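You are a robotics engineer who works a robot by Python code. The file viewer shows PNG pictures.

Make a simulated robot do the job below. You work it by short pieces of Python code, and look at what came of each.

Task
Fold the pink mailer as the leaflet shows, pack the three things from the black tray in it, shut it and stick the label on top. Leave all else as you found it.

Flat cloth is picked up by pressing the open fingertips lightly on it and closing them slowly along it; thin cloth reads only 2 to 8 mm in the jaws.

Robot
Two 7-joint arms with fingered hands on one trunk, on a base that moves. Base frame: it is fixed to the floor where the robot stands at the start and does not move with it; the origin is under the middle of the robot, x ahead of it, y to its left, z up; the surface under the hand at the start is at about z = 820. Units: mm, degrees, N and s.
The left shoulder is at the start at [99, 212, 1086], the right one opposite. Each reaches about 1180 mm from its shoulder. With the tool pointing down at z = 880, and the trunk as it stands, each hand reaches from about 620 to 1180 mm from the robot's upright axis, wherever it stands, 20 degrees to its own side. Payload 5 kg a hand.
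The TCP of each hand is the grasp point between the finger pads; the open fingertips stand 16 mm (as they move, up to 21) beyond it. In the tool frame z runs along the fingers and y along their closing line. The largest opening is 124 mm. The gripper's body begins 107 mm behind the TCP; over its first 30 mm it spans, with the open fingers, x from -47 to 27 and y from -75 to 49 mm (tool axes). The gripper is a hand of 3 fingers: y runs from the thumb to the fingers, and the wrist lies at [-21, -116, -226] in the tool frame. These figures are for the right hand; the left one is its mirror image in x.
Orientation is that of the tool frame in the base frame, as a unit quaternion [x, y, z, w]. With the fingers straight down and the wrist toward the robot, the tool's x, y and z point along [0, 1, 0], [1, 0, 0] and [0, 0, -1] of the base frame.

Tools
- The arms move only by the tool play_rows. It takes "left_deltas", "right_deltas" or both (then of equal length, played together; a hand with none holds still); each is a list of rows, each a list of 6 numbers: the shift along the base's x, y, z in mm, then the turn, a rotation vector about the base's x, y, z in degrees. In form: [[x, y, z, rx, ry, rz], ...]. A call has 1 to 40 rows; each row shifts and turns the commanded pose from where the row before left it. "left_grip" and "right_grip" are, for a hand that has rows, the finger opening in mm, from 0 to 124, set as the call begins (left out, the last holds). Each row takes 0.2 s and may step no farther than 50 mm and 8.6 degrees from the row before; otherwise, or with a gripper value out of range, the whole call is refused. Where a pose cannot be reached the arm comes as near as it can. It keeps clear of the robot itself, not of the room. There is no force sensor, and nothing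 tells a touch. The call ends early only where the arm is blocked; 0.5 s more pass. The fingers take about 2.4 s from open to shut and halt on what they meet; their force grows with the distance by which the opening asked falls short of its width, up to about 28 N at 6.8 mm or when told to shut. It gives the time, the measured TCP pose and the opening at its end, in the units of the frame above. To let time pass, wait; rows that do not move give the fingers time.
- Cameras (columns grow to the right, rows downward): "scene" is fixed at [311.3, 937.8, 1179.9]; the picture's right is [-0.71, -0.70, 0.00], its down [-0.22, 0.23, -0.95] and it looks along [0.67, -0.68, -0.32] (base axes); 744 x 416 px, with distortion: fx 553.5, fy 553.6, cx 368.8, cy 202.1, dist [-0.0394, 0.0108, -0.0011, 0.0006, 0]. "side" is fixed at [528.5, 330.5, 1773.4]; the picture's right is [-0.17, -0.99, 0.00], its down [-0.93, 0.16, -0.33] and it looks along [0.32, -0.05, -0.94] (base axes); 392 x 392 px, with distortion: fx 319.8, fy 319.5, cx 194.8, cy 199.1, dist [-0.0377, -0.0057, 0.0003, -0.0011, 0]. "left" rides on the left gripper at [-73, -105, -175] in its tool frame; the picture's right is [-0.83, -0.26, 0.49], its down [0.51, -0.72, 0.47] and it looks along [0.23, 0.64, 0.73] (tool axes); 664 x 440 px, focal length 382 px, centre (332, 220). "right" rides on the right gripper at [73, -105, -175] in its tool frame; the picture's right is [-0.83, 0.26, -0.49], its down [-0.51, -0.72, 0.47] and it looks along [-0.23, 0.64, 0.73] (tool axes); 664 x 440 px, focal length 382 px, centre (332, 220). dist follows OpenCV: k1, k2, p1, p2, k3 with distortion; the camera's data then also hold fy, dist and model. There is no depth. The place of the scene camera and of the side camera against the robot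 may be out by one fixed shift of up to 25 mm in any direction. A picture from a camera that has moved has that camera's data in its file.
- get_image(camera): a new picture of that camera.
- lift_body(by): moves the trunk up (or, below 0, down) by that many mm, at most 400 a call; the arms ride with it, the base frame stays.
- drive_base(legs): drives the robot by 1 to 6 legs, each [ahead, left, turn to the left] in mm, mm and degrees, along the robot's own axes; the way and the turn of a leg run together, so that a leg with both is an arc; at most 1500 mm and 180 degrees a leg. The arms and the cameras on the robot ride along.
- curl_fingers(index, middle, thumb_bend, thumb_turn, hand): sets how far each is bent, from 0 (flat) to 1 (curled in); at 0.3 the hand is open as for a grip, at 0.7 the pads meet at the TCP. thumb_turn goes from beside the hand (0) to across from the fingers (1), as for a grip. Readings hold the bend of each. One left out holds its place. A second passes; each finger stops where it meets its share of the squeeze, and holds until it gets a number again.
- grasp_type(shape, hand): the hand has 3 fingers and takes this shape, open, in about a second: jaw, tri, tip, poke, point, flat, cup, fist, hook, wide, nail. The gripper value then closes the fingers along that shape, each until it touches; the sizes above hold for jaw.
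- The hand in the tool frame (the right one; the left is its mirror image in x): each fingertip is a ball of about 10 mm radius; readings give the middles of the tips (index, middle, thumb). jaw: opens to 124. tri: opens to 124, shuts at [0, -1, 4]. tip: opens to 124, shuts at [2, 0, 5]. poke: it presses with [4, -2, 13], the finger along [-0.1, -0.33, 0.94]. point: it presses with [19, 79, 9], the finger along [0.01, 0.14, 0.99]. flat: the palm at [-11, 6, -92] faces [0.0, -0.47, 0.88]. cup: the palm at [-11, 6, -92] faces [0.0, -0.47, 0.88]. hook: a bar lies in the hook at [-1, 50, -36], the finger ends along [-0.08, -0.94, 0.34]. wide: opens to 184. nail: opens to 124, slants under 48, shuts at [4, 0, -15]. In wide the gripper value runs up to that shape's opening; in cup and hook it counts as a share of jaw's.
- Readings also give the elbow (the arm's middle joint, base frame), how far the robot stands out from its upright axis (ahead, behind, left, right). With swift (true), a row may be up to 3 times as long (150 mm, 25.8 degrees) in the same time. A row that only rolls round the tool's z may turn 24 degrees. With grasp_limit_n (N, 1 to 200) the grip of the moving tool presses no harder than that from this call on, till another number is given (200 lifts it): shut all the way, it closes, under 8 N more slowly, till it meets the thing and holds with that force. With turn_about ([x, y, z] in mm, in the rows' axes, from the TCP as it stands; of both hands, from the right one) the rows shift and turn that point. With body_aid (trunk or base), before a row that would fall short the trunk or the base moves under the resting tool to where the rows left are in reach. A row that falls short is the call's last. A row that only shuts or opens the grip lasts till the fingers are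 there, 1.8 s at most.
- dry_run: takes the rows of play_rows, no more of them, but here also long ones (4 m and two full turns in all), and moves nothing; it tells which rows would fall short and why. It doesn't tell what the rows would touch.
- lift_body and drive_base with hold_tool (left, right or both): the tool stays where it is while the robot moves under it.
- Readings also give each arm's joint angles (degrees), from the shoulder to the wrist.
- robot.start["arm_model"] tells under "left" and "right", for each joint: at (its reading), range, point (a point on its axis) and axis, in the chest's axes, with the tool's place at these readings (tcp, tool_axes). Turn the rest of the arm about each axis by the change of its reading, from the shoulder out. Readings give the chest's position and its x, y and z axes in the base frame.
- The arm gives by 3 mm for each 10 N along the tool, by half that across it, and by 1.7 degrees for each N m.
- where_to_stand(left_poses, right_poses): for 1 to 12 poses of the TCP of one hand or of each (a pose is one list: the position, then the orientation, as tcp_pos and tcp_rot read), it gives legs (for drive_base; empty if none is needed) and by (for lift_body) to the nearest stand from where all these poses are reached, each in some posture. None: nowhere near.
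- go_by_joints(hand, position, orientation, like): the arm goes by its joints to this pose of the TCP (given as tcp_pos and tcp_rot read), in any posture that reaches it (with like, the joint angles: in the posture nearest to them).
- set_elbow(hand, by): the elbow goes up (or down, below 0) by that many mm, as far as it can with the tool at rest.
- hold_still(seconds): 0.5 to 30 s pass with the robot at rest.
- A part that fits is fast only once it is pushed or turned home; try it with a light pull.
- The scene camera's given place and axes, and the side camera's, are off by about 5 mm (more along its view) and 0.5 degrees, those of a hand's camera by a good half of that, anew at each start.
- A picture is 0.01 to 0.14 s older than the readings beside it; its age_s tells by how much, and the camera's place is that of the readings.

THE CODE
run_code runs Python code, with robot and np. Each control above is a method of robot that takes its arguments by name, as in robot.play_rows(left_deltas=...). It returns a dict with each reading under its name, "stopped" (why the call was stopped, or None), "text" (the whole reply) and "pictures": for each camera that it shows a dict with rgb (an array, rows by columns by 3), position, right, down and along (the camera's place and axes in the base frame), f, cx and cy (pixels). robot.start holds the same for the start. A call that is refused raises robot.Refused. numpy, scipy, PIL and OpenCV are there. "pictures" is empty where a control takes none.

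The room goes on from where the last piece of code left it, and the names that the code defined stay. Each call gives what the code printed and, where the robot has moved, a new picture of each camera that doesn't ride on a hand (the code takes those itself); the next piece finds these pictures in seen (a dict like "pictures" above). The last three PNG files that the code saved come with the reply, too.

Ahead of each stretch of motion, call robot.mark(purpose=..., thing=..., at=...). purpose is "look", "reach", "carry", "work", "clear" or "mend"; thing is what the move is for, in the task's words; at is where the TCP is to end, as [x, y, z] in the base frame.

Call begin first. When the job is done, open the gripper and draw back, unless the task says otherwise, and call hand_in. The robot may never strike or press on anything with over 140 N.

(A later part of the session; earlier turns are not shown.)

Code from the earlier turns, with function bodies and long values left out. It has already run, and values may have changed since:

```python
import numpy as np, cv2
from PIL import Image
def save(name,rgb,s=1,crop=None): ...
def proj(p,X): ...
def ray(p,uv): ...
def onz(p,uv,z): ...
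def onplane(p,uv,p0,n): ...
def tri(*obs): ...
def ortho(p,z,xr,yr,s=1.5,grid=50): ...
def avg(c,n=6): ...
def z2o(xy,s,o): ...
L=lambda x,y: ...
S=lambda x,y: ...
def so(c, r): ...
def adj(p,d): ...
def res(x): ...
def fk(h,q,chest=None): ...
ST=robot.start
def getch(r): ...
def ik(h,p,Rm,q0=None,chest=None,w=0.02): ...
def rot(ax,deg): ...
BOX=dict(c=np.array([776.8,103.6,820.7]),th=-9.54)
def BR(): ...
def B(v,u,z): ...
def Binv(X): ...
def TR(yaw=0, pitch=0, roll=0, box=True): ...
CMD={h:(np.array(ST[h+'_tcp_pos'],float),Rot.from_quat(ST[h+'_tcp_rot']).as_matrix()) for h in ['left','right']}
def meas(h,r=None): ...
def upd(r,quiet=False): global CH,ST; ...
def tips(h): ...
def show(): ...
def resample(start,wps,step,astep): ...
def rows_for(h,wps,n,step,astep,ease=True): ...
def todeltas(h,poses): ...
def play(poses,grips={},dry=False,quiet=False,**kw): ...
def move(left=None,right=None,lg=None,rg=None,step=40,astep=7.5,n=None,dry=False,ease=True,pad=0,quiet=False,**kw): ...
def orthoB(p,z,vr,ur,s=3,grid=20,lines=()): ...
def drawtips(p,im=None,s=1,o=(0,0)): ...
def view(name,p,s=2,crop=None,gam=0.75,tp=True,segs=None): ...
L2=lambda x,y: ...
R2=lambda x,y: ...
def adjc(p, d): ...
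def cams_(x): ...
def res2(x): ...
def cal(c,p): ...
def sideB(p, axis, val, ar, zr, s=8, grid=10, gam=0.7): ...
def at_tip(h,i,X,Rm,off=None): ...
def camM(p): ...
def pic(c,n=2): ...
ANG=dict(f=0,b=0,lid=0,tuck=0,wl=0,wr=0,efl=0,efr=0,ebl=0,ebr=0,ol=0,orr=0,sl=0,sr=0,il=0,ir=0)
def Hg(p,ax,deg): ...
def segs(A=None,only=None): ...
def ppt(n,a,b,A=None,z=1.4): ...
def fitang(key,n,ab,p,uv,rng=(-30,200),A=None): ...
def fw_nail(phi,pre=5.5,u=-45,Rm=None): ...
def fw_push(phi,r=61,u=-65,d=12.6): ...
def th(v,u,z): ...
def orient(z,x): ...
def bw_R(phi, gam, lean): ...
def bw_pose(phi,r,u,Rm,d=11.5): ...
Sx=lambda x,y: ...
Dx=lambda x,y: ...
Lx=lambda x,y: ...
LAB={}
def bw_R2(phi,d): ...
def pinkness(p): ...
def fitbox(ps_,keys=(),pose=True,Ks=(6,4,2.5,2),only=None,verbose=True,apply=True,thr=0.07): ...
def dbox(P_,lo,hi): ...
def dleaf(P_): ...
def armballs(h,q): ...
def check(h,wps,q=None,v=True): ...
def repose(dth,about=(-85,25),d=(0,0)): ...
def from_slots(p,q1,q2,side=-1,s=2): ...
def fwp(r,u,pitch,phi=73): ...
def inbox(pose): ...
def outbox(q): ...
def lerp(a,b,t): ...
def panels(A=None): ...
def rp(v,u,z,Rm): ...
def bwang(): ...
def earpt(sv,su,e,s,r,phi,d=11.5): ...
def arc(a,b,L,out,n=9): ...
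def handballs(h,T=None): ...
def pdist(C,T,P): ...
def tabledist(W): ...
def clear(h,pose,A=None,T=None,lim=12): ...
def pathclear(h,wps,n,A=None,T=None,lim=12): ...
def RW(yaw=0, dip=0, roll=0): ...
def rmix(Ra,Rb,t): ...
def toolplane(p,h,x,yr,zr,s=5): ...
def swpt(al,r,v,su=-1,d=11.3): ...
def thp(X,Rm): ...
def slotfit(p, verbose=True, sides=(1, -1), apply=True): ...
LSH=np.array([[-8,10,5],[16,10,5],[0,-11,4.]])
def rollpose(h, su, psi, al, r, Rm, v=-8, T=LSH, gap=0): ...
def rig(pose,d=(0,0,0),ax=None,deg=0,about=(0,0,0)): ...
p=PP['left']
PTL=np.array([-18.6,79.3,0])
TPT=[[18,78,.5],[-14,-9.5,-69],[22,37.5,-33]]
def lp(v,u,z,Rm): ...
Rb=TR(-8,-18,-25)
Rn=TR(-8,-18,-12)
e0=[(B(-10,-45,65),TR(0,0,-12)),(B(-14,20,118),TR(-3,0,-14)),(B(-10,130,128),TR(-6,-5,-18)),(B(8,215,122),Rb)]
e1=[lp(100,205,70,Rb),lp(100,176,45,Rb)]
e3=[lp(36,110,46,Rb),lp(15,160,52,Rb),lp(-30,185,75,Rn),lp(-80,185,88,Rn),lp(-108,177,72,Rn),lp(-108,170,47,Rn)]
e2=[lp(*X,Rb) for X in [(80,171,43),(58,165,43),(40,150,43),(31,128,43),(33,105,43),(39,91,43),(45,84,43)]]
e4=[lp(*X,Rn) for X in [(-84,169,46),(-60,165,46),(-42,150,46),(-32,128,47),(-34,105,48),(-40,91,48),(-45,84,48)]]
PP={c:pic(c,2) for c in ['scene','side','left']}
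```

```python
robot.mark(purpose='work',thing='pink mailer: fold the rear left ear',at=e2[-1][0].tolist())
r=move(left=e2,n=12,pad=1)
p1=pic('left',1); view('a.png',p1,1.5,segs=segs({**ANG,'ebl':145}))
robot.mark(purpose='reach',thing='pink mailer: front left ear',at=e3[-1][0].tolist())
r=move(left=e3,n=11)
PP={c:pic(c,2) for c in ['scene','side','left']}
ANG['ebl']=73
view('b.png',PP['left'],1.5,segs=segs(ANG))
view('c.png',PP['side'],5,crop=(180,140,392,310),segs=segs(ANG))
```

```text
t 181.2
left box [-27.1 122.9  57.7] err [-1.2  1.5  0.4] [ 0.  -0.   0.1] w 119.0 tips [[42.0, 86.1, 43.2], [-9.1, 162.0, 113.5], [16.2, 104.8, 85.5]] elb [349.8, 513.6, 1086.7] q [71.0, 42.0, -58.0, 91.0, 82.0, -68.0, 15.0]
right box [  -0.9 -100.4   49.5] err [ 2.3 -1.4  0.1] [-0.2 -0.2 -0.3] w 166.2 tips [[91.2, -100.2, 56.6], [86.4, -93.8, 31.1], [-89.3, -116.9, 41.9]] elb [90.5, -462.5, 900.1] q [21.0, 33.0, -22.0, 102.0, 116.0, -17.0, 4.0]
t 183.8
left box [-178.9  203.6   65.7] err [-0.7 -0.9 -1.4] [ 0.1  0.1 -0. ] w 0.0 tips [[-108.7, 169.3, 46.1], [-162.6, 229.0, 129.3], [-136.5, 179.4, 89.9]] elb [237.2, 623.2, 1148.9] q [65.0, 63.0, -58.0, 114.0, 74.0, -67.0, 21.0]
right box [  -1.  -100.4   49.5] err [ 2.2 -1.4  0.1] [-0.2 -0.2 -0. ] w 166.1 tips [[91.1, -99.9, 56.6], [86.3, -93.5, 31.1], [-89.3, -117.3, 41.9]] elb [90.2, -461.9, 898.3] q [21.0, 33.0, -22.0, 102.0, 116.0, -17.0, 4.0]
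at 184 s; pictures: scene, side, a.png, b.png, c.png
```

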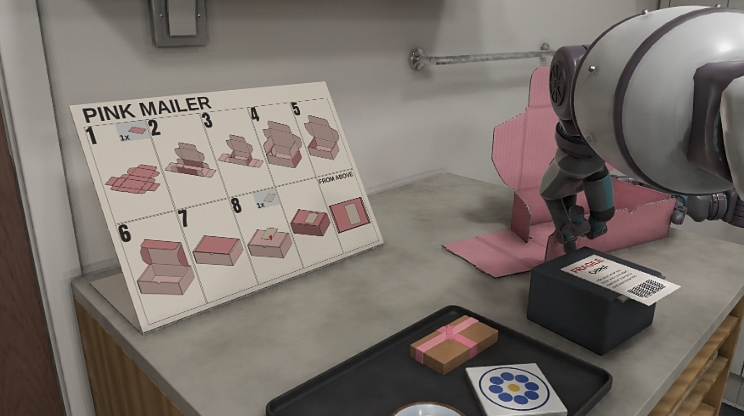

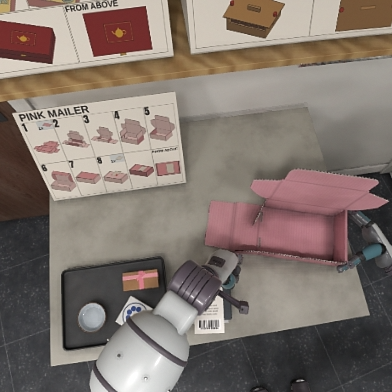

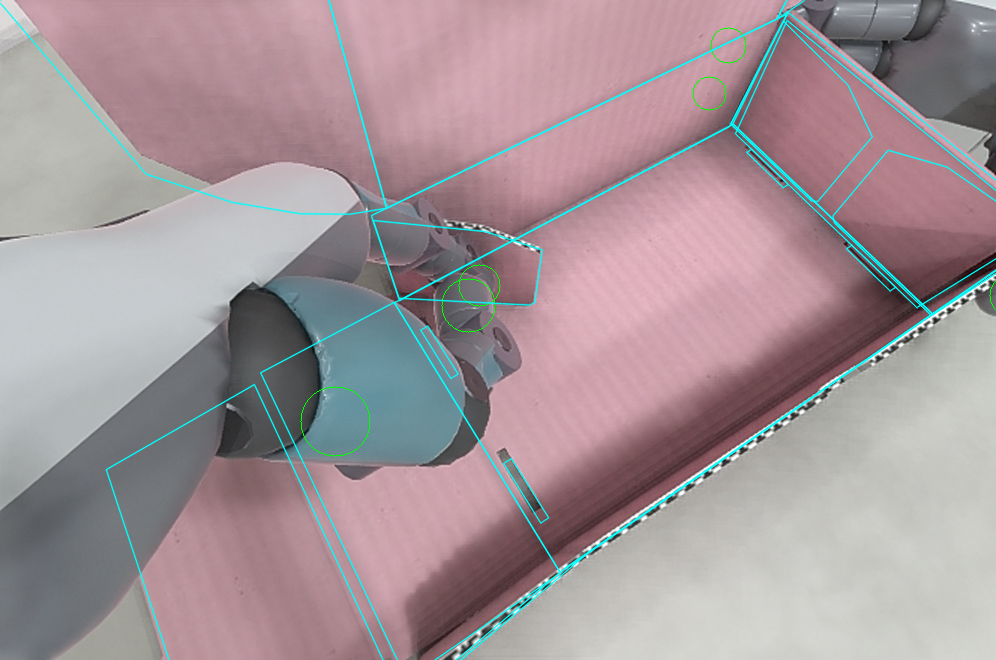

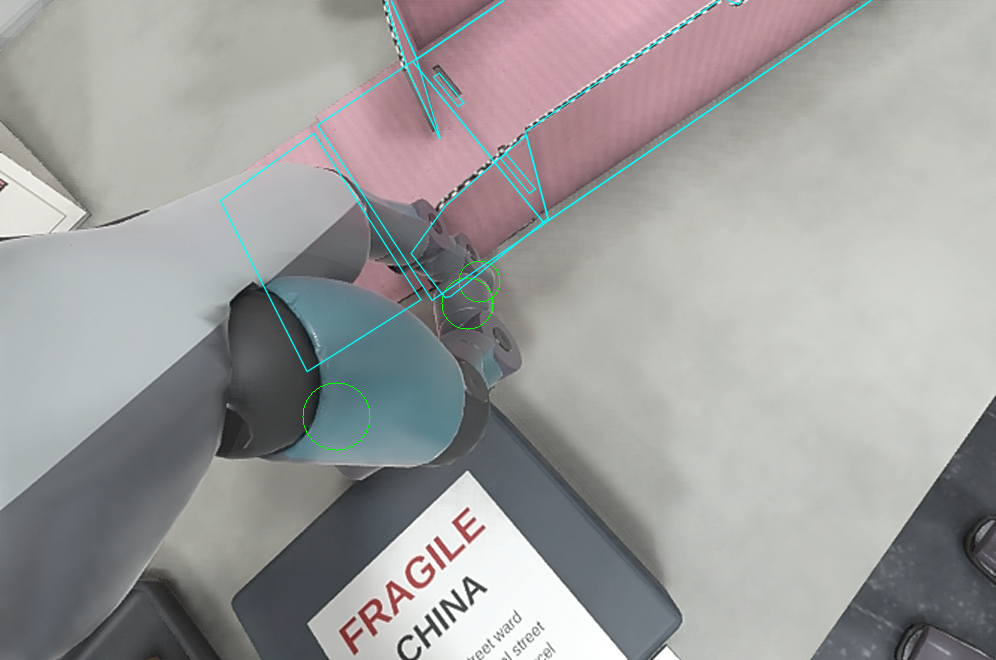

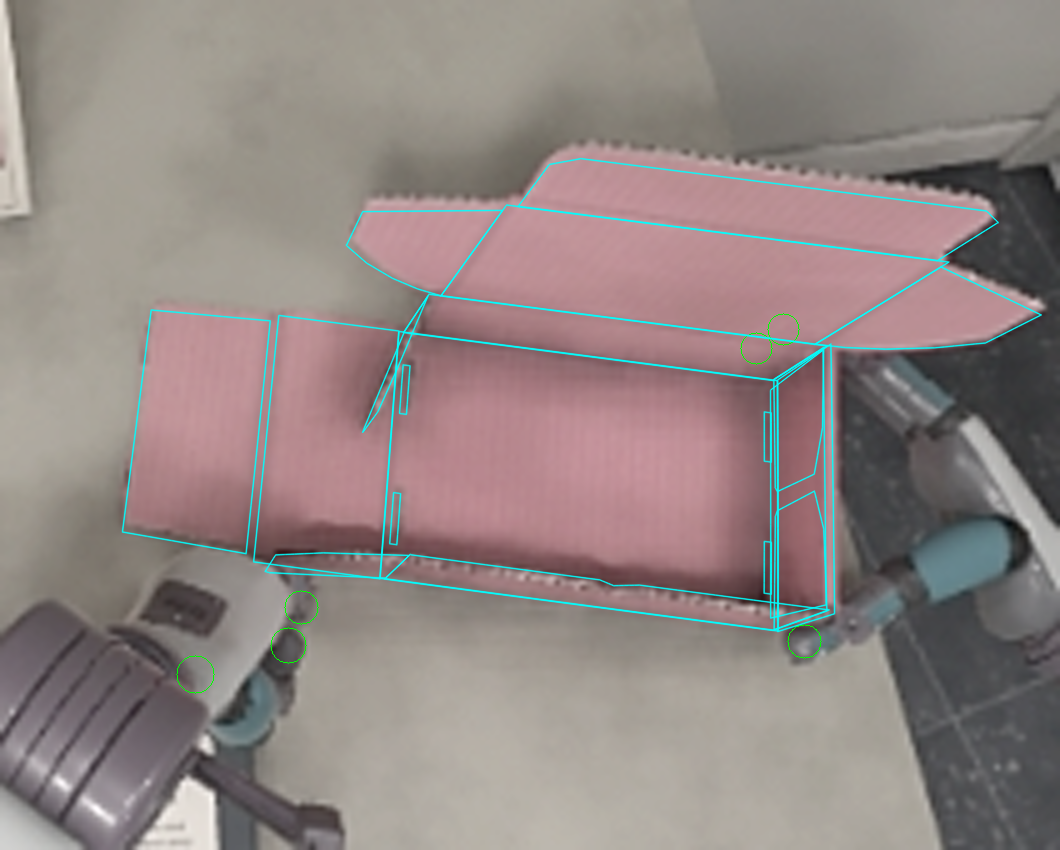

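```python
BOX['c']=BOX['c']+[1.5,0.3,0]
e4=[lp(*X,Rn) for X in [(-84,169,46),(-60,165,46),(-42,150,46),(-32,128,47),(-34,105,48),(-40,91,48),(-44,85,48)]]
robot.mark(purpose='work',thing='pink mailer: fold the front left ear',at=e4[-1][0].tolist())
r=move(left=e4,n=12,pad=1)
PP={c:pic(c,2) for c in ['scene','side','left']}
view('a.png',PP['left'],1.5,segs=segs({**ANG,'efl':145}))
ANG['efl']=72
def LO(g,yaw=0):
    a=np.radians(g); return orient(rot([0,0,1],yaw)@[0,-np.cos(a),-np.sin(a)],rot([0,0,1],yaw)@[1,0,0])
def lf(u,z,g,w,v=0,yaw=0):
    Rm=LO(g,yaw); return (B(v,u,z)-Rm@[4,10+w/2,4.5],Rm)
print((BR().T@LO(55)).round(2))
tst=[(B(-60,200,140),rmix(Rn,LO(55),.3)),(B(-20,310,130),rmix(Rn,LO(55),.7)),lf(290,105,55,124),lf(243,112,55,124),lf(198,111,55,124),lf(130,140,55,124),lf(65,108,50,66),lf(61,61,73,52),lf(89,22,92,21),lf(102,22,85,8)]
check('left',tst)
r0=CMD['right']; check('right',[rig(r0,(0,0,3),[1,0,0],t_,(0,-119,0)) for t_ in (8,16,22)])
for t_ in (0,8,16,22): print(clear('right',rig(r0,(0,0,0),[1,0,0],t_,(0,-119,0)),lim=25).get('table'))
```

```text
t 186.6
left box [-115.8  118.7   68.6] err [-0.3  0.1  0.5] [ 0.1 -0.1  0.1] w 0.0 tips [[-45.0, 85.1, 48.3], [-99.7, 144.2, 132.3], [-73.4, 94.6, 92.9]] elb [312.7, 563.8, 1108.8] q [70.0, 51.0, -61.0, 110.0, 67.0, -72.0, 29.0]
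right box [  -2.4 -101.5   49.4] err [ 2.1 -1.7 -0. ] [-0.2 -0.4 -0. ] w 165.2 tips [[89.6, -101.0, 56.9], [85.0, -94.6, 31.3], [-89.4, -118.7, 41.8]] elb [87.3, -460.9, 900.6] q [21.0, 33.0, -22.0, 102.0, 116.0, -17.0, 4.0]
[[ 1.   -0.   -0.  ]
 [ 0.   -0.82 -0.57]
 [ 0.    0.57 -0.82]]
[-60. 200. 140.] [ 68.  51. -48.  97.  92. -69. -14.] err 0.0 elb [ 305.  568. 1113.] {}
[-20. 310. 130.] [ 70.  41. -35.  62. 112. -91. -70.] err 0.0 elb [ 357.  506. 1086.] {}
[ -4. 352.  67.] [  87.   24.  -47.    9.  114. -115. -120.] err 14.8 elb [ 472.  382. 1155.] {}
[ -4. 305.  74.] [  81.   28.  -45.   27.  118. -110. -109.] err 0.0 elb [ 442.  411. 1116.] {}
[ -4. 260.  73.] [  75.   30.  -43.   41.  120. -104. -102.] err 0.0 elb [ 414.  431. 1084.] {}
[ -4. 192. 102.] [ 71.  32. -42.  57. 122. -97. -92.] err 0.0 elb [ 391.  446. 1063.] {}
[ -4. 101.  84.] [ 66.  29. -42.  64. 124. -90. -90.] err 0.0 elb [ 376.  423. 1026.] {}
[-4. 97. 55.] [ 69.  32. -49.  74. 106. -84. -81.] err 0.0 elb [ 384.  441. 1050.] {}
[ -4. 109.  27.] [ 73.  33. -57.  79.  91. -82. -72.] err 0.0 elb [ 397.  442. 1068.] {}
[ -4. 116.  25.] [ 71.  33. -54.  76.  97. -83. -78.] err 0.0 elb [ 389.  444. 1059.] {}
[  -5. -107.   55.] [ 17.  24. -14.  99. 123. -26.  -5.] err 0.0 elb [  65. -402.  867.] {'table': (24, 10)}
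[  -5. -114.   56.] [ 16.  17.  -8.  95. 129. -34. -12.] err 0.0 elb [  57. -352.  848.] {'table': (21, 10)}
[  -5. -120.   56.] [ 17.  13.  -5.  91. 134. -40. -15.] err 0.0 elb [  57. -321.  840.] {'table': (19, 11)}
('md5', 19)
('md5', 17)
('md5', 14)
('md5', 12)
at 187 s; pictures: scene, side, a.png
```

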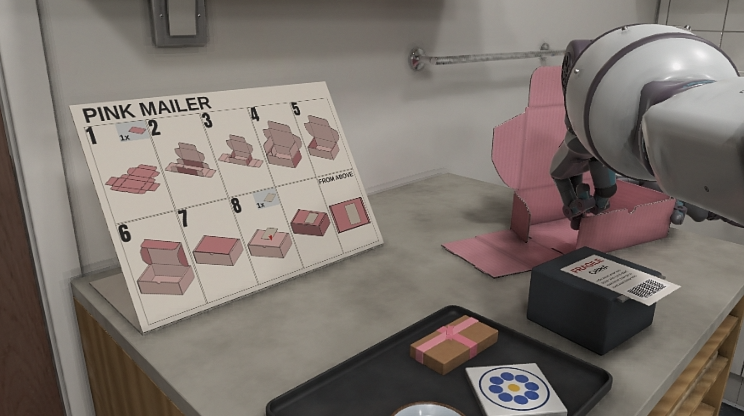

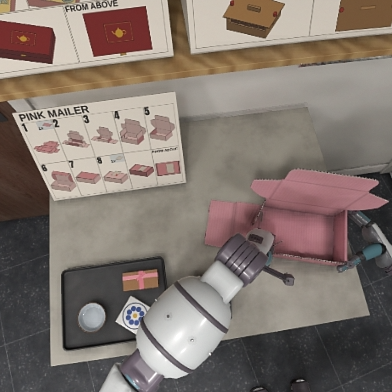

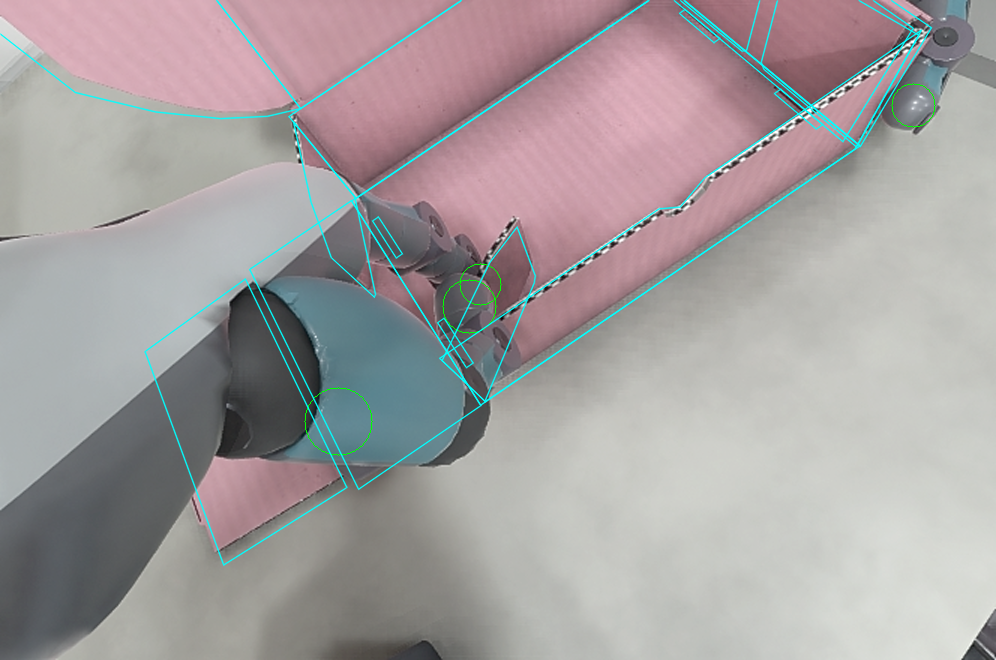

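```python
def li(u,z,g,w,v=-8,yaw=0):
    Rm=LO(g,yaw); return (B(v,u,z)-Rm@[-8.5,10+w/2,4.5],Rm)
RL=LO(55,32)
x0=[lp(-32,112,52,Rn),lp(-14,150,85,Rn),(B(-75,255,135),rmix(Rn,RL,.4)),li(315,112,55,124,yaw=32)]
tst=[li(258,104,55,124,yaw=32),li(198,111,55,124,yaw=22),li(130,140,55,124,yaw=10),li(65,108,50,66,v=-12),li(61,61,73,52,v=-12),li(89,22,92,21,v=-12),li(102,22,85,8,v=-12)]
check('left',x0+tst)
pathclear('left',x0,12,T=TPT)
r0=CMD['right']; check('right',[rig(r0,(0,0,2*t_),[1,0,0],t_,(0,-119,0)) for t_ in (8,16)])
print(move(left=x0+tst,dry=True,n=36)['stopped'])
```

```text
[-103.  146.   72.] [ 71.  51. -60. 107.  70. -72.  25.] err 0.0 elb [ 312.  564. 1115.] {}
[-85. 184. 105.] [ 73.  52. -58. 104.  74. -74.  20.] err 0.0 elb [ 318.  569. 1132.] {}
[-75. 255. 135.] [ 64.  59. -46.  99.  93. -59. -17.] err 0.0 elb [ 256.  606. 1130.] {}
[-33. 372.  74.] [ 57.  43. -24.  60. 119. -81. -87.] err 0.0 elb [ 296.  524. 1039.] {}
[-33. 315.  66.] [ 53.  43. -24.  69. 119. -75. -84.] err 0.0 elb [ 273.  524. 1019.] {}
[-23. 258.  73.] [ 57.  39. -28.  68. 118. -81. -85.] err 0.0 elb [ 305.  498. 1019.] {}
[-10. 192. 102.] [ 63.  34. -32.  67. 117. -89. -84.] err 0.0 elb [ 348.  464. 1028.] {}
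[ -3. 101.  84.] [ 64.  27. -35.  63. 119. -93. -88.] err 0.0 elb [ 372.  407. 1010.] {'label': (36, 3)}
[-4. 97. 55.] [ 66.  30. -43.  74. 102. -87. -80.] err 0.0 elb [ 378.  425. 1030.] {}
[ -4. 109.  27.] [ 70.  30. -51.  79.  87. -86. -72.] err 0.0 elb [ 390.  428. 1046.] {}
[ -4. 116.  25.] [ 68.  30. -47.  76.  92. -86. -77.] err 0.0 elb [ 383.  429. 1038.] {}
0 [-105.  141.   71.] {'efl': ('ix6', 7)}
1 [-91. 171.  94.] {'efl': ('ix8', 0)}
[  -5. -107.   68.] [ 18.  26. -14. 100. 123. -24.  -3.] err 0.0 elb [  67. -412.  871.] {'table': (31, 10)}
[  -5. -114.   85.] [ 16.  20.  -9.  98. 128. -31.  -8.] err 0.0 elb [  57. -368.  853.] {'table': (33, 10)}
every row is in reach
left fingertips at the last pose, as now bent (base frame): [[677.0, 46.0, 851.0], [736.0, 124.0, 912.0], [686.0, 88.0, 880.0]]
None
at 187 s; pictures: scene, side
```

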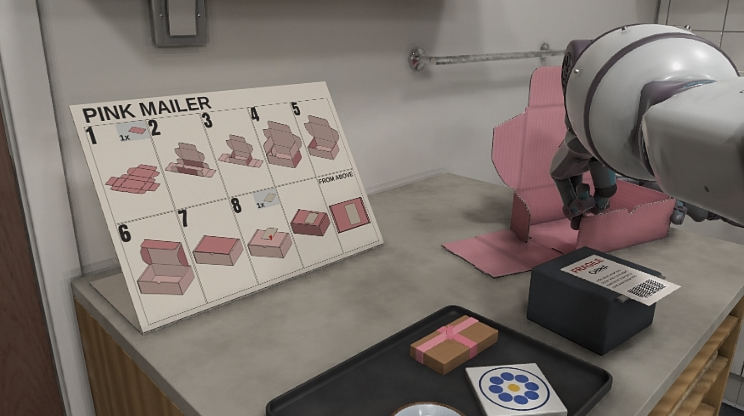

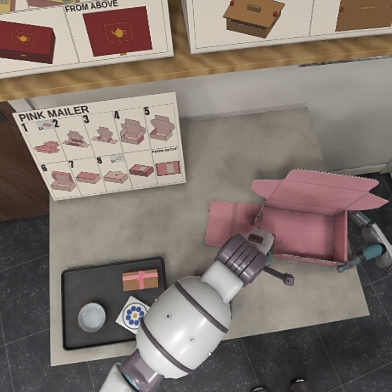

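```python
x0=[lp(-33,112,50,Rn),lp(-36,155,58,Rn),(B(-80,265,120),rmix(Rn,RL,.4)),li(312,112,55,124,yaw=32)]
robot.mark(purpose='reach',thing='pink mailer: left side panel',at=li(258,104,55,124,yaw=32)[0].tolist())
r=move(left=x0,n=13,quiet=True)
upd(robot.grasp_type(shape='jaw',hand='left'),True)
RC0=CMD['right']
def rtilt(t_): return rig(RC0,(0,0,2*t_),[1,0,0],t_,(0,-119,0))
robot.mark(purpose='work',thing='pink mailer: tip the left end up',at=rtilt(16)[0].tolist())
r=move(right=[rtilt(8),rtilt(16)],left=[li(296,104,55,124,yaw=32)],n=6)
def tsegs(t_,A=None,lift=None):
    Q=BR()@rot([1,0,0],t_)@BR().T; a=B(0,-119,0); dz=np.array([0,0,2*t_ if lift is None else lift])
    return [(a+Q@(np.array(p_)-a)+dz,a+Q@(np.array(q_)-a)+dz) for p_,q_ in segs({**ANG,**(A or {})})]
PP={c:pic(c,2) for c in ['scene','side','left']}
view('a.png',PP['left'],1.5,segs=tsegs(16))
view('b.png',PP['side'],5,crop=(140,120,392,310),segs=tsegs(16))
view('c.png',PP['scene'],3,crop=(340,0,744,300),segs=tsegs(16))
```

```text
t 192.5
left box [-34.2 352.3  66.4] err [-0.8 -0.4  0. ] [-0.1 -0.2 -0.1] w 122.0 tips [[-8.8, 297.1, 103.6], [11.9, 308.7, 103.8], [-64.6, 402.4, 22.9]] elb [287.9, 547.5, 1057.0] q [59.0, 47.0, -35.0, 63.0, 128.0, -74.0, -90.0]
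right box [  -1.1 -114.5   85.3] err [ 3.4 -0.4  0.5] [ 0.1 -0.  -0.1] w 162.7 tips [[88.7, -114.2, 94.7], [84.0, -101.3, 68.5], [-88.2, -127.4, 74.1]] elb [59.3, -364.6, 851.3] q [17.0, 19.0, -8.0, 98.0, 128.0, -32.0, -7.0]
at 193 s; pictures: scene, side, a.png, b.png, c.png
```

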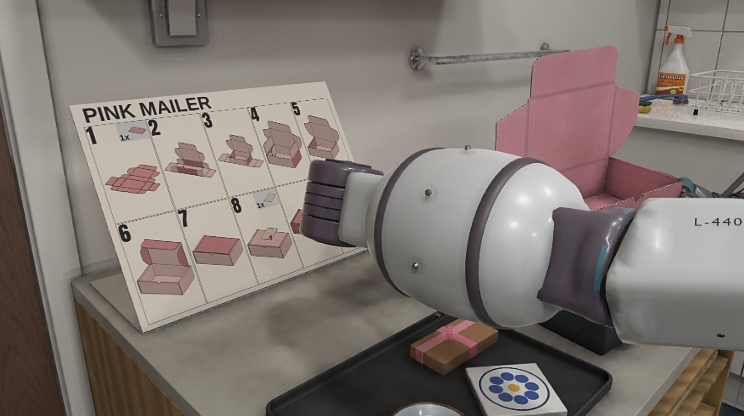

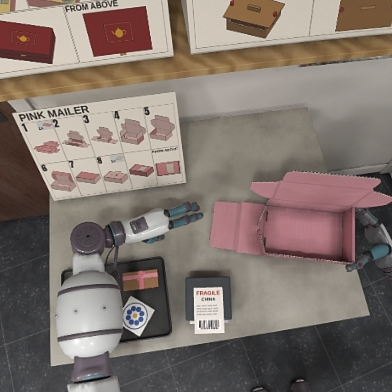

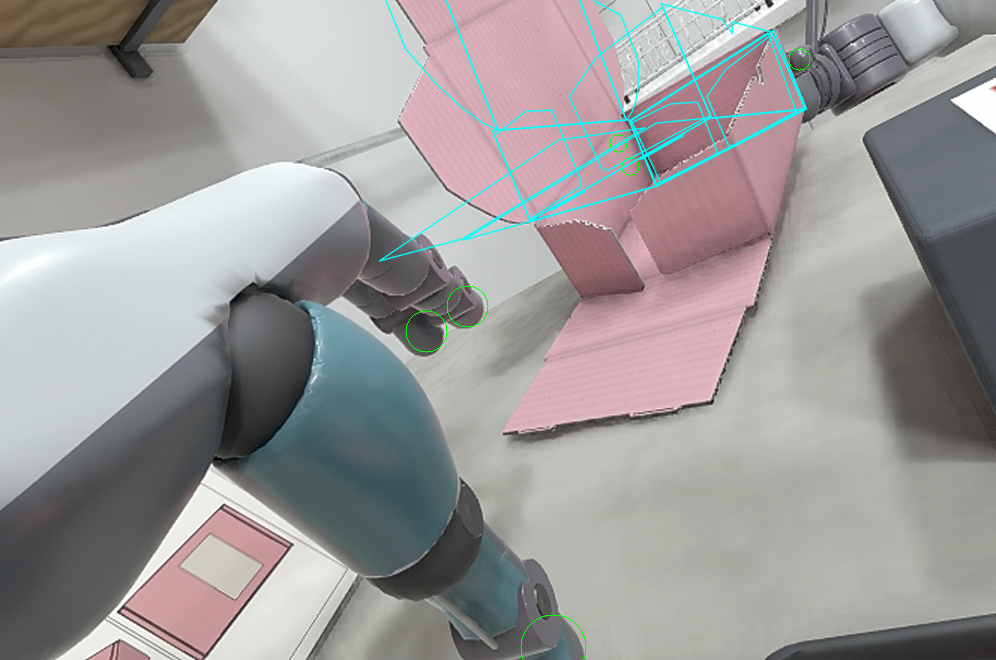

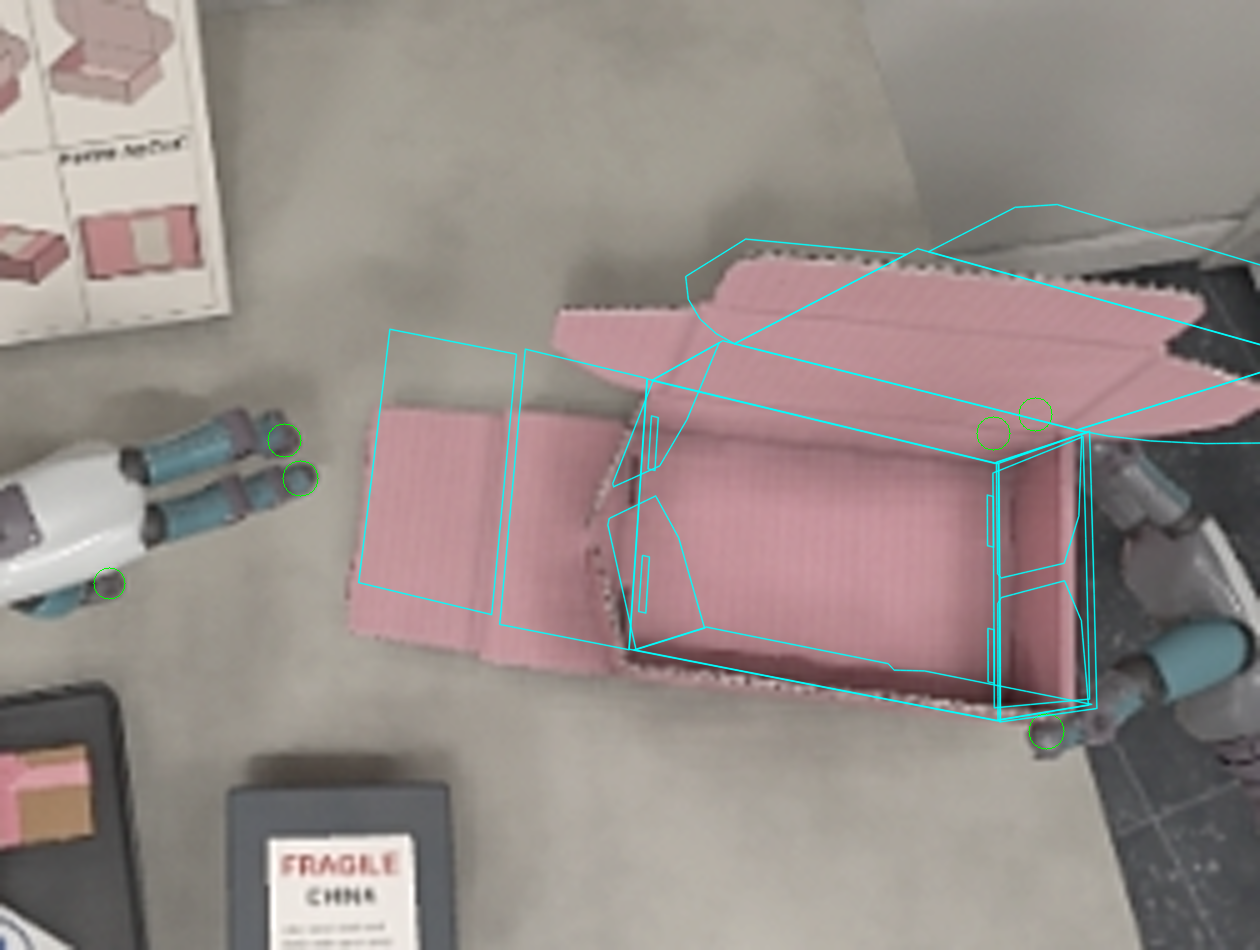

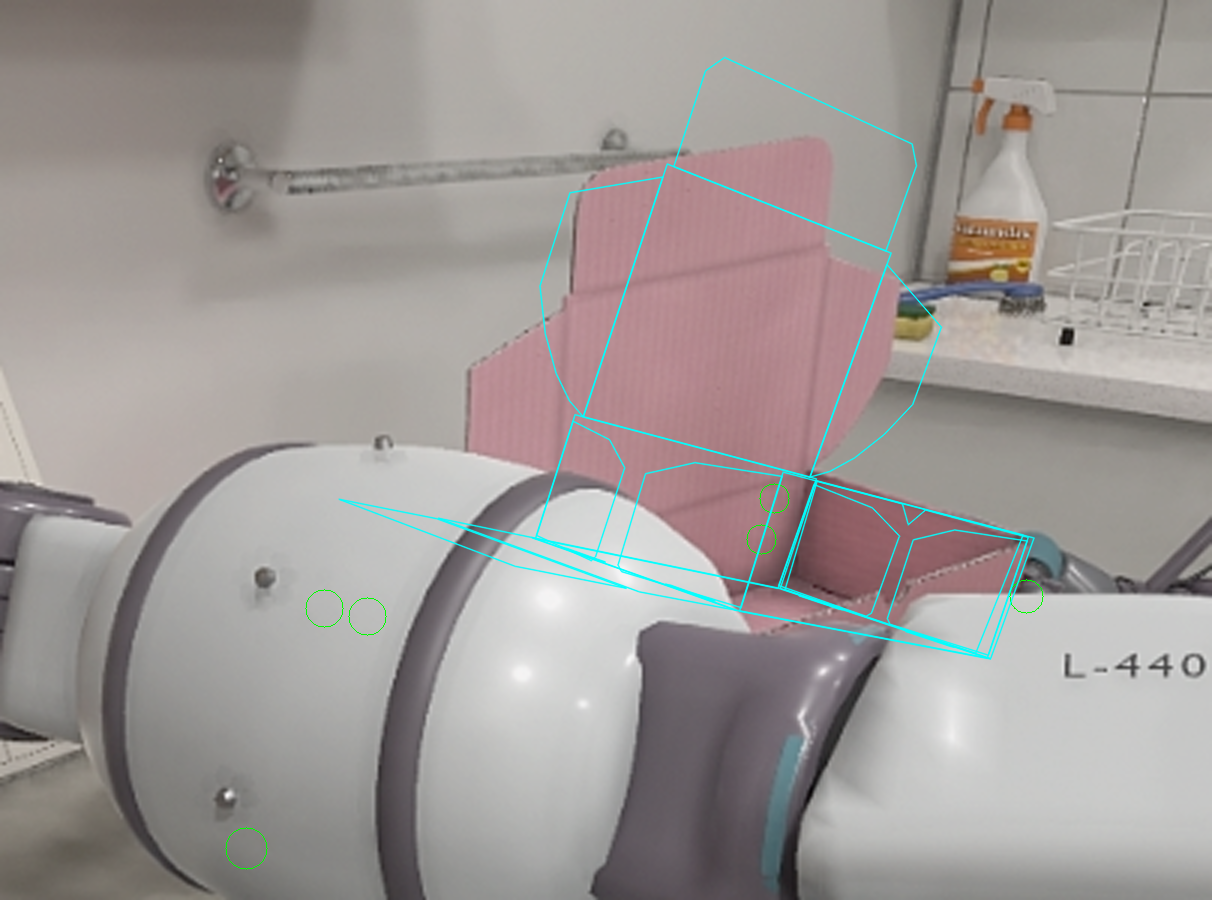

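```python
def lt(u,z,g,w,v=-10,yaw=0):
    Rm=LO(g,yaw); return (B(v,u,z)-Rm@[0,-10-w/2,3],Rm)
def rrock(t_,dz=-3): return rig(RC0,(0,0,dz),[1,0,0],t_,(0,-119,0))
robot.mark(purpose='mend',thing='pink mailer: set it down and rock its left end up',at=rrock(6)[0].tolist())
wl=[lt(350,26,64,100,v=-35,yaw=20),lt(305,24,72,100,yaw=10)]
check('left',wl)
r=move(right=[rtilt(7),rrock(0,0),rrock(0,-3)],left=wl[:1],lg=100,n=6,quiet=True)
r=move(right=[rrock(6)],left=wl[1:],n=4,pad=1)
PP={c:pic(c,2) for c in ['scene','side','left']}
view('a.png',PP['left'],1.5,segs=tsegs(6,lift=0))
view('b.png',PP['side'],5,crop=(140,120,392,310),segs=tsegs(6,lift=0))
view('c.png',PP['scene'],3,crop=(340,0,744,300),segs=tsegs(6,lift=0))
```

```text
[-17. 301.  55.] [ 66.  43. -42.  62. 120. -81. -89.] err 0.0 elb [ 335.  518. 1070.] {}
[ -0. 250.  45.] [ 71.  38. -49.  62. 112. -84. -88.] err 0.0 elb [ 372.  487. 1079.] {}
t 196.0
left box [ -1.9 251.3  45.1] err [-1.6  1.6 -0.3] [-0.1 -0.   0. ] w 102.4 tips [[0.5, 192.0, 59.3], [24.8, 196.7, 59.2], [-11.7, 307.0, 21.7]] elb [371.2, 488.3, 1077.2] q [71.0, 38.0, -48.0, 62.0, 112.0, -84.0, -88.0]
right box [  -1.5 -104.7   47.3] err [ 3.   0.4 -0.9] [-0.1  0.3 -0.2] w 163.4 tips [[87.8, -103.6, 56.0], [83.5, -94.4, 29.8], [-88.9, -119.4, 39.3]] elb [71.1, -414.7, 874.0] q [18.0, 26.0, -16.0, 99.0, 122.0, -24.0, -4.0]
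at 196 s; pictures: scene, side, a.png, b.png, c.png
```

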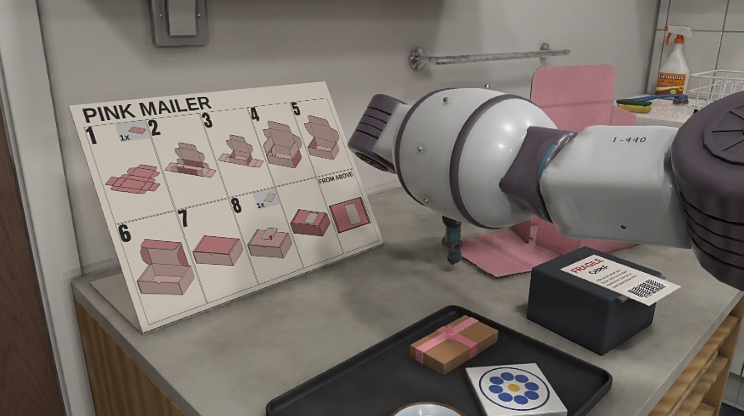

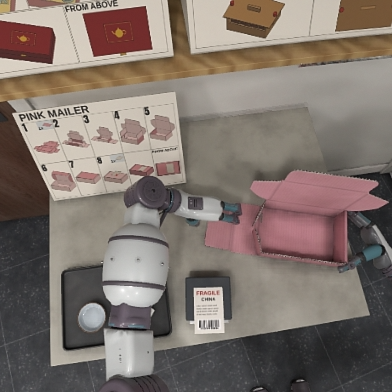

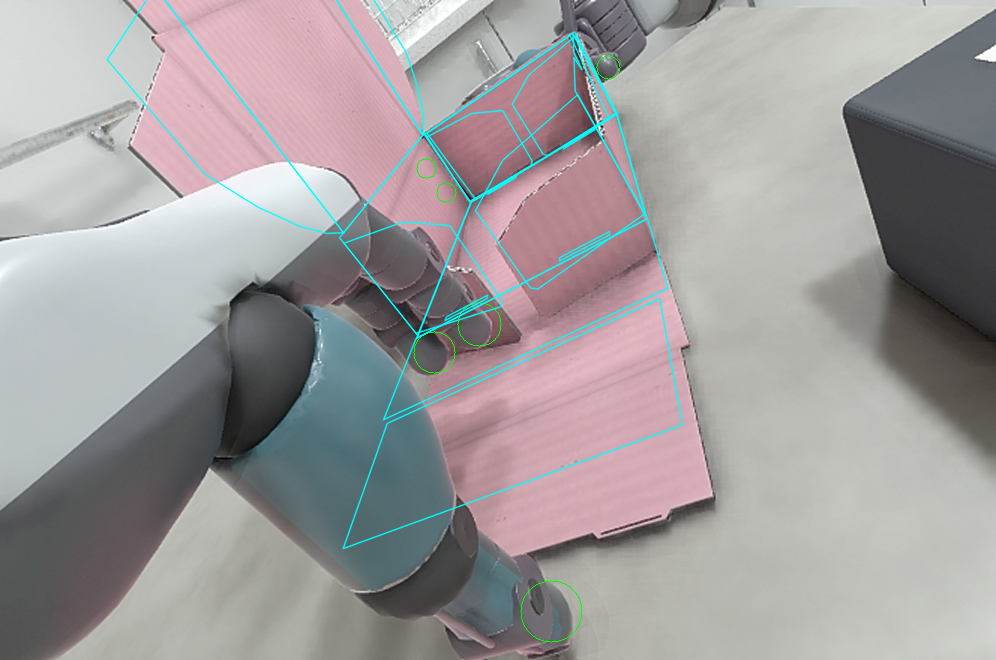

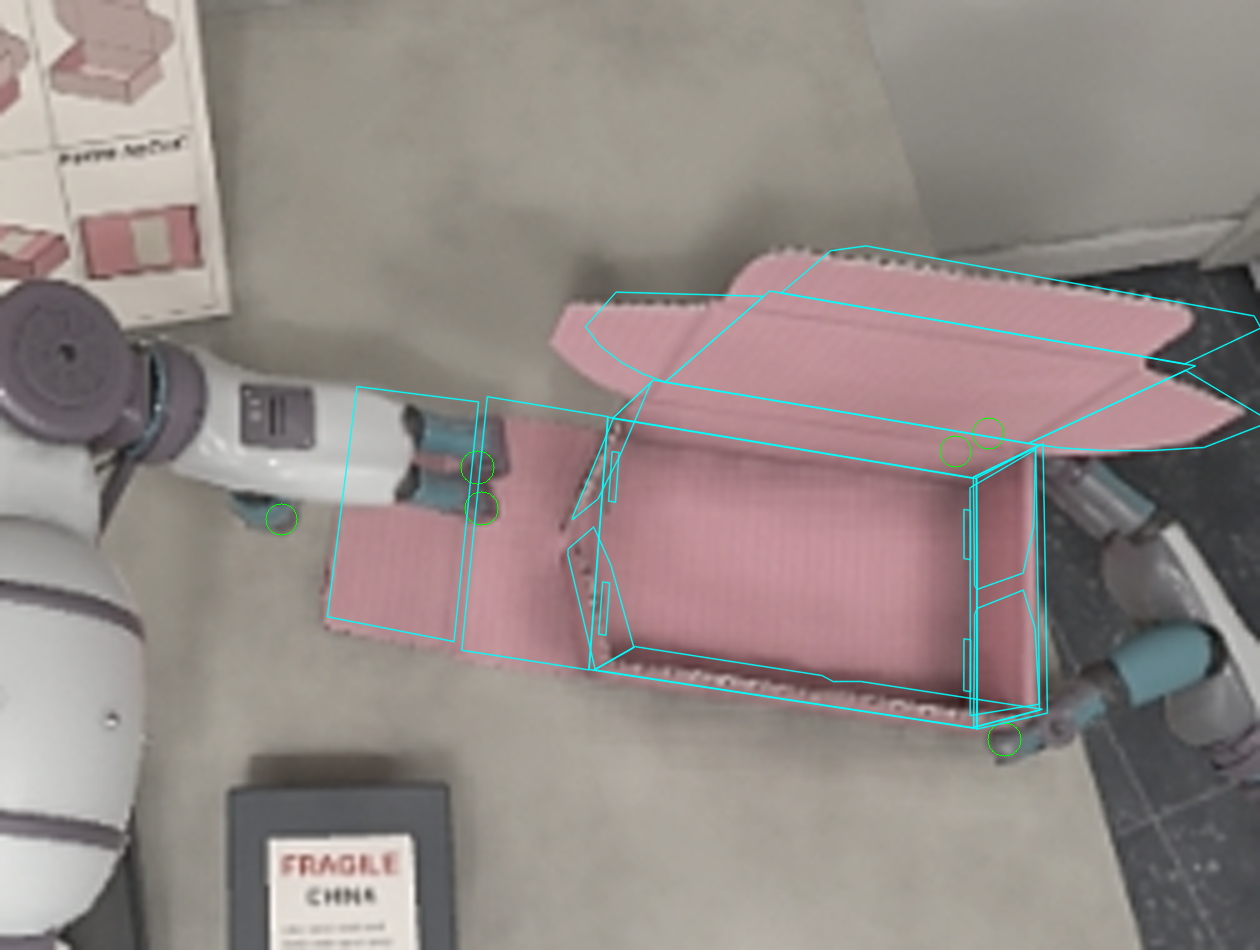

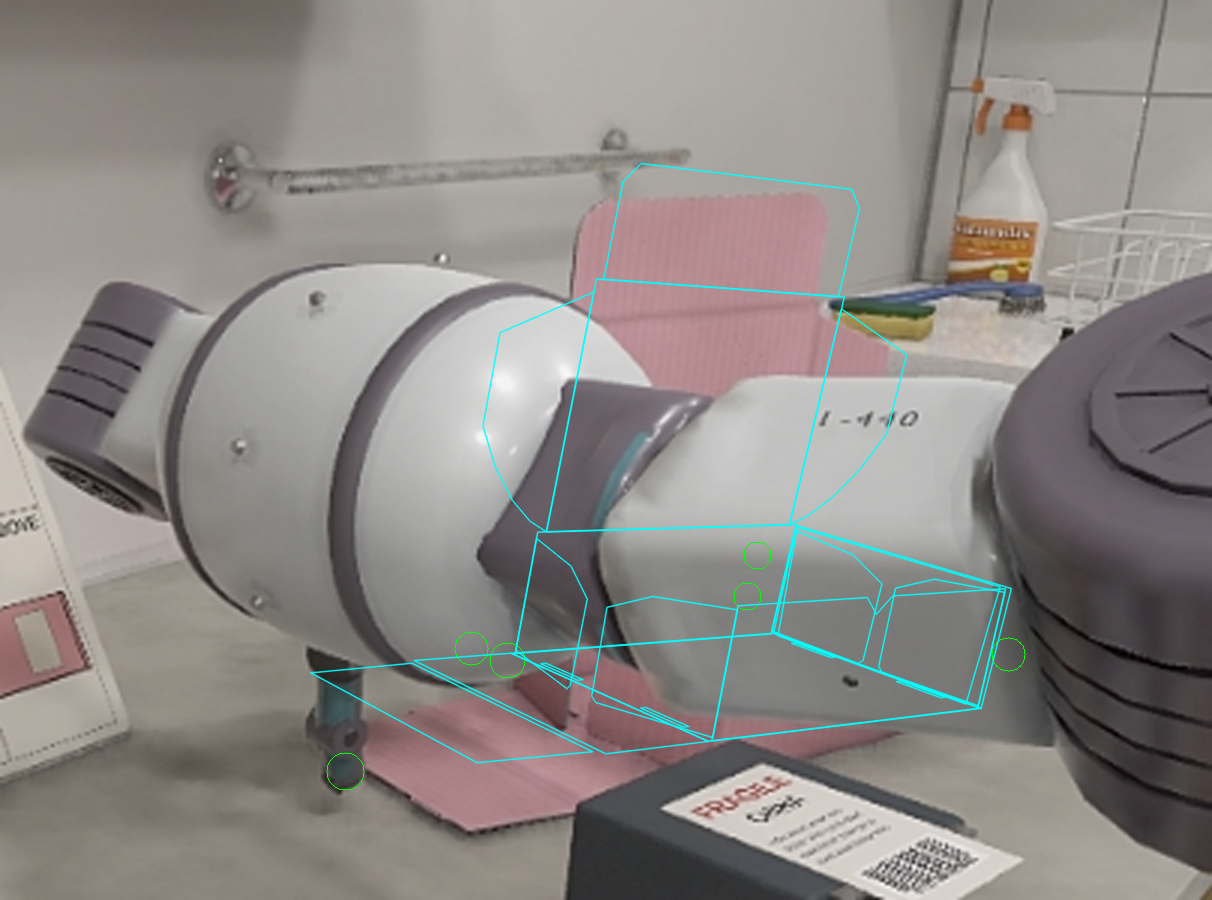

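```python
r=move(right=[rrock(6,-8)],n=2,pad=1,grasp_limit_n=200)
print(ST['right_fingertips'],ST['right_bend'])
r=move(right=[rrock(12,-8)],n=3,pad=1)
PP={c:pic(c,2) for c in ['scene','side','left','right']}
view('a.png',PP['left'],1.5,segs=segs(ANG))
view('b.png',PP['right'],1.5,segs=segs(ANG))
view('c.png',PP['scene'],3,crop=(340,0,744,300),segs=segs(ANG))
```

```text
t 197.1
left box [ -1.2 248.7  45.4] err [-1. -1.  0.] [-0.1 -0.   0. ] w 102.4 tips [[1.1, 189.4, 59.6], [25.5, 194.1, 59.5], [-11.0, 304.4, 22.0]] elb [371.8, 488.2, 1080.3] q [71.0, 38.0, -48.0, 62.0, 112.0, -84.0, -88.0]
right box [  -3.4 -105.    45.2] err [ 1.2 -0.   2. ] [-0.1 -0.1 -0.1] w 163.3 tips [[85.8, -103.1, 54.2], [82.0, -95.0, 28.9], [-89.5, -120.4, 39.4]] elb [69.5, -408.2, 870.4] q [18.0, 26.0, -15.0, 98.0, 122.0, -25.0, -5.0]
[[10.9, 88.7, -7.1], [-15.0, 86.2, -0.3], [-6.8, -87.1, -6.3]] [0.22, 0.23, 0.03, 1.0]
t 198.0
left box [ -1.3 248.8  45.4] err [-1.  -0.9  0. ] [-0.1 -0.   0. ] w 102.4 tips [[1.1, 189.5, 59.6], [25.4, 194.2, 59.5], [-11.1, 304.4, 22.0]] elb [369.4, 486.5, 1077.3] q [71.0, 38.0, -48.0, 62.0, 112.0, -84.0, -88.0]
right box [  -2.7 -108.8   45. ] err [1.8 1.6 0.6] [ 0.  -0.   0.1] w 161.2 tips [[85.8, -106.1, 53.3], [82.6, -96.7, 29.7], [-88.4, -122.3, 36.4]] elb [61.5, -368.5, 852.4] q [17.0, 20.0, -10.0, 95.0, 127.0, -32.0, -10.0]
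at 198 s; pictures: scene, side, a.png, b.png, c.png
```

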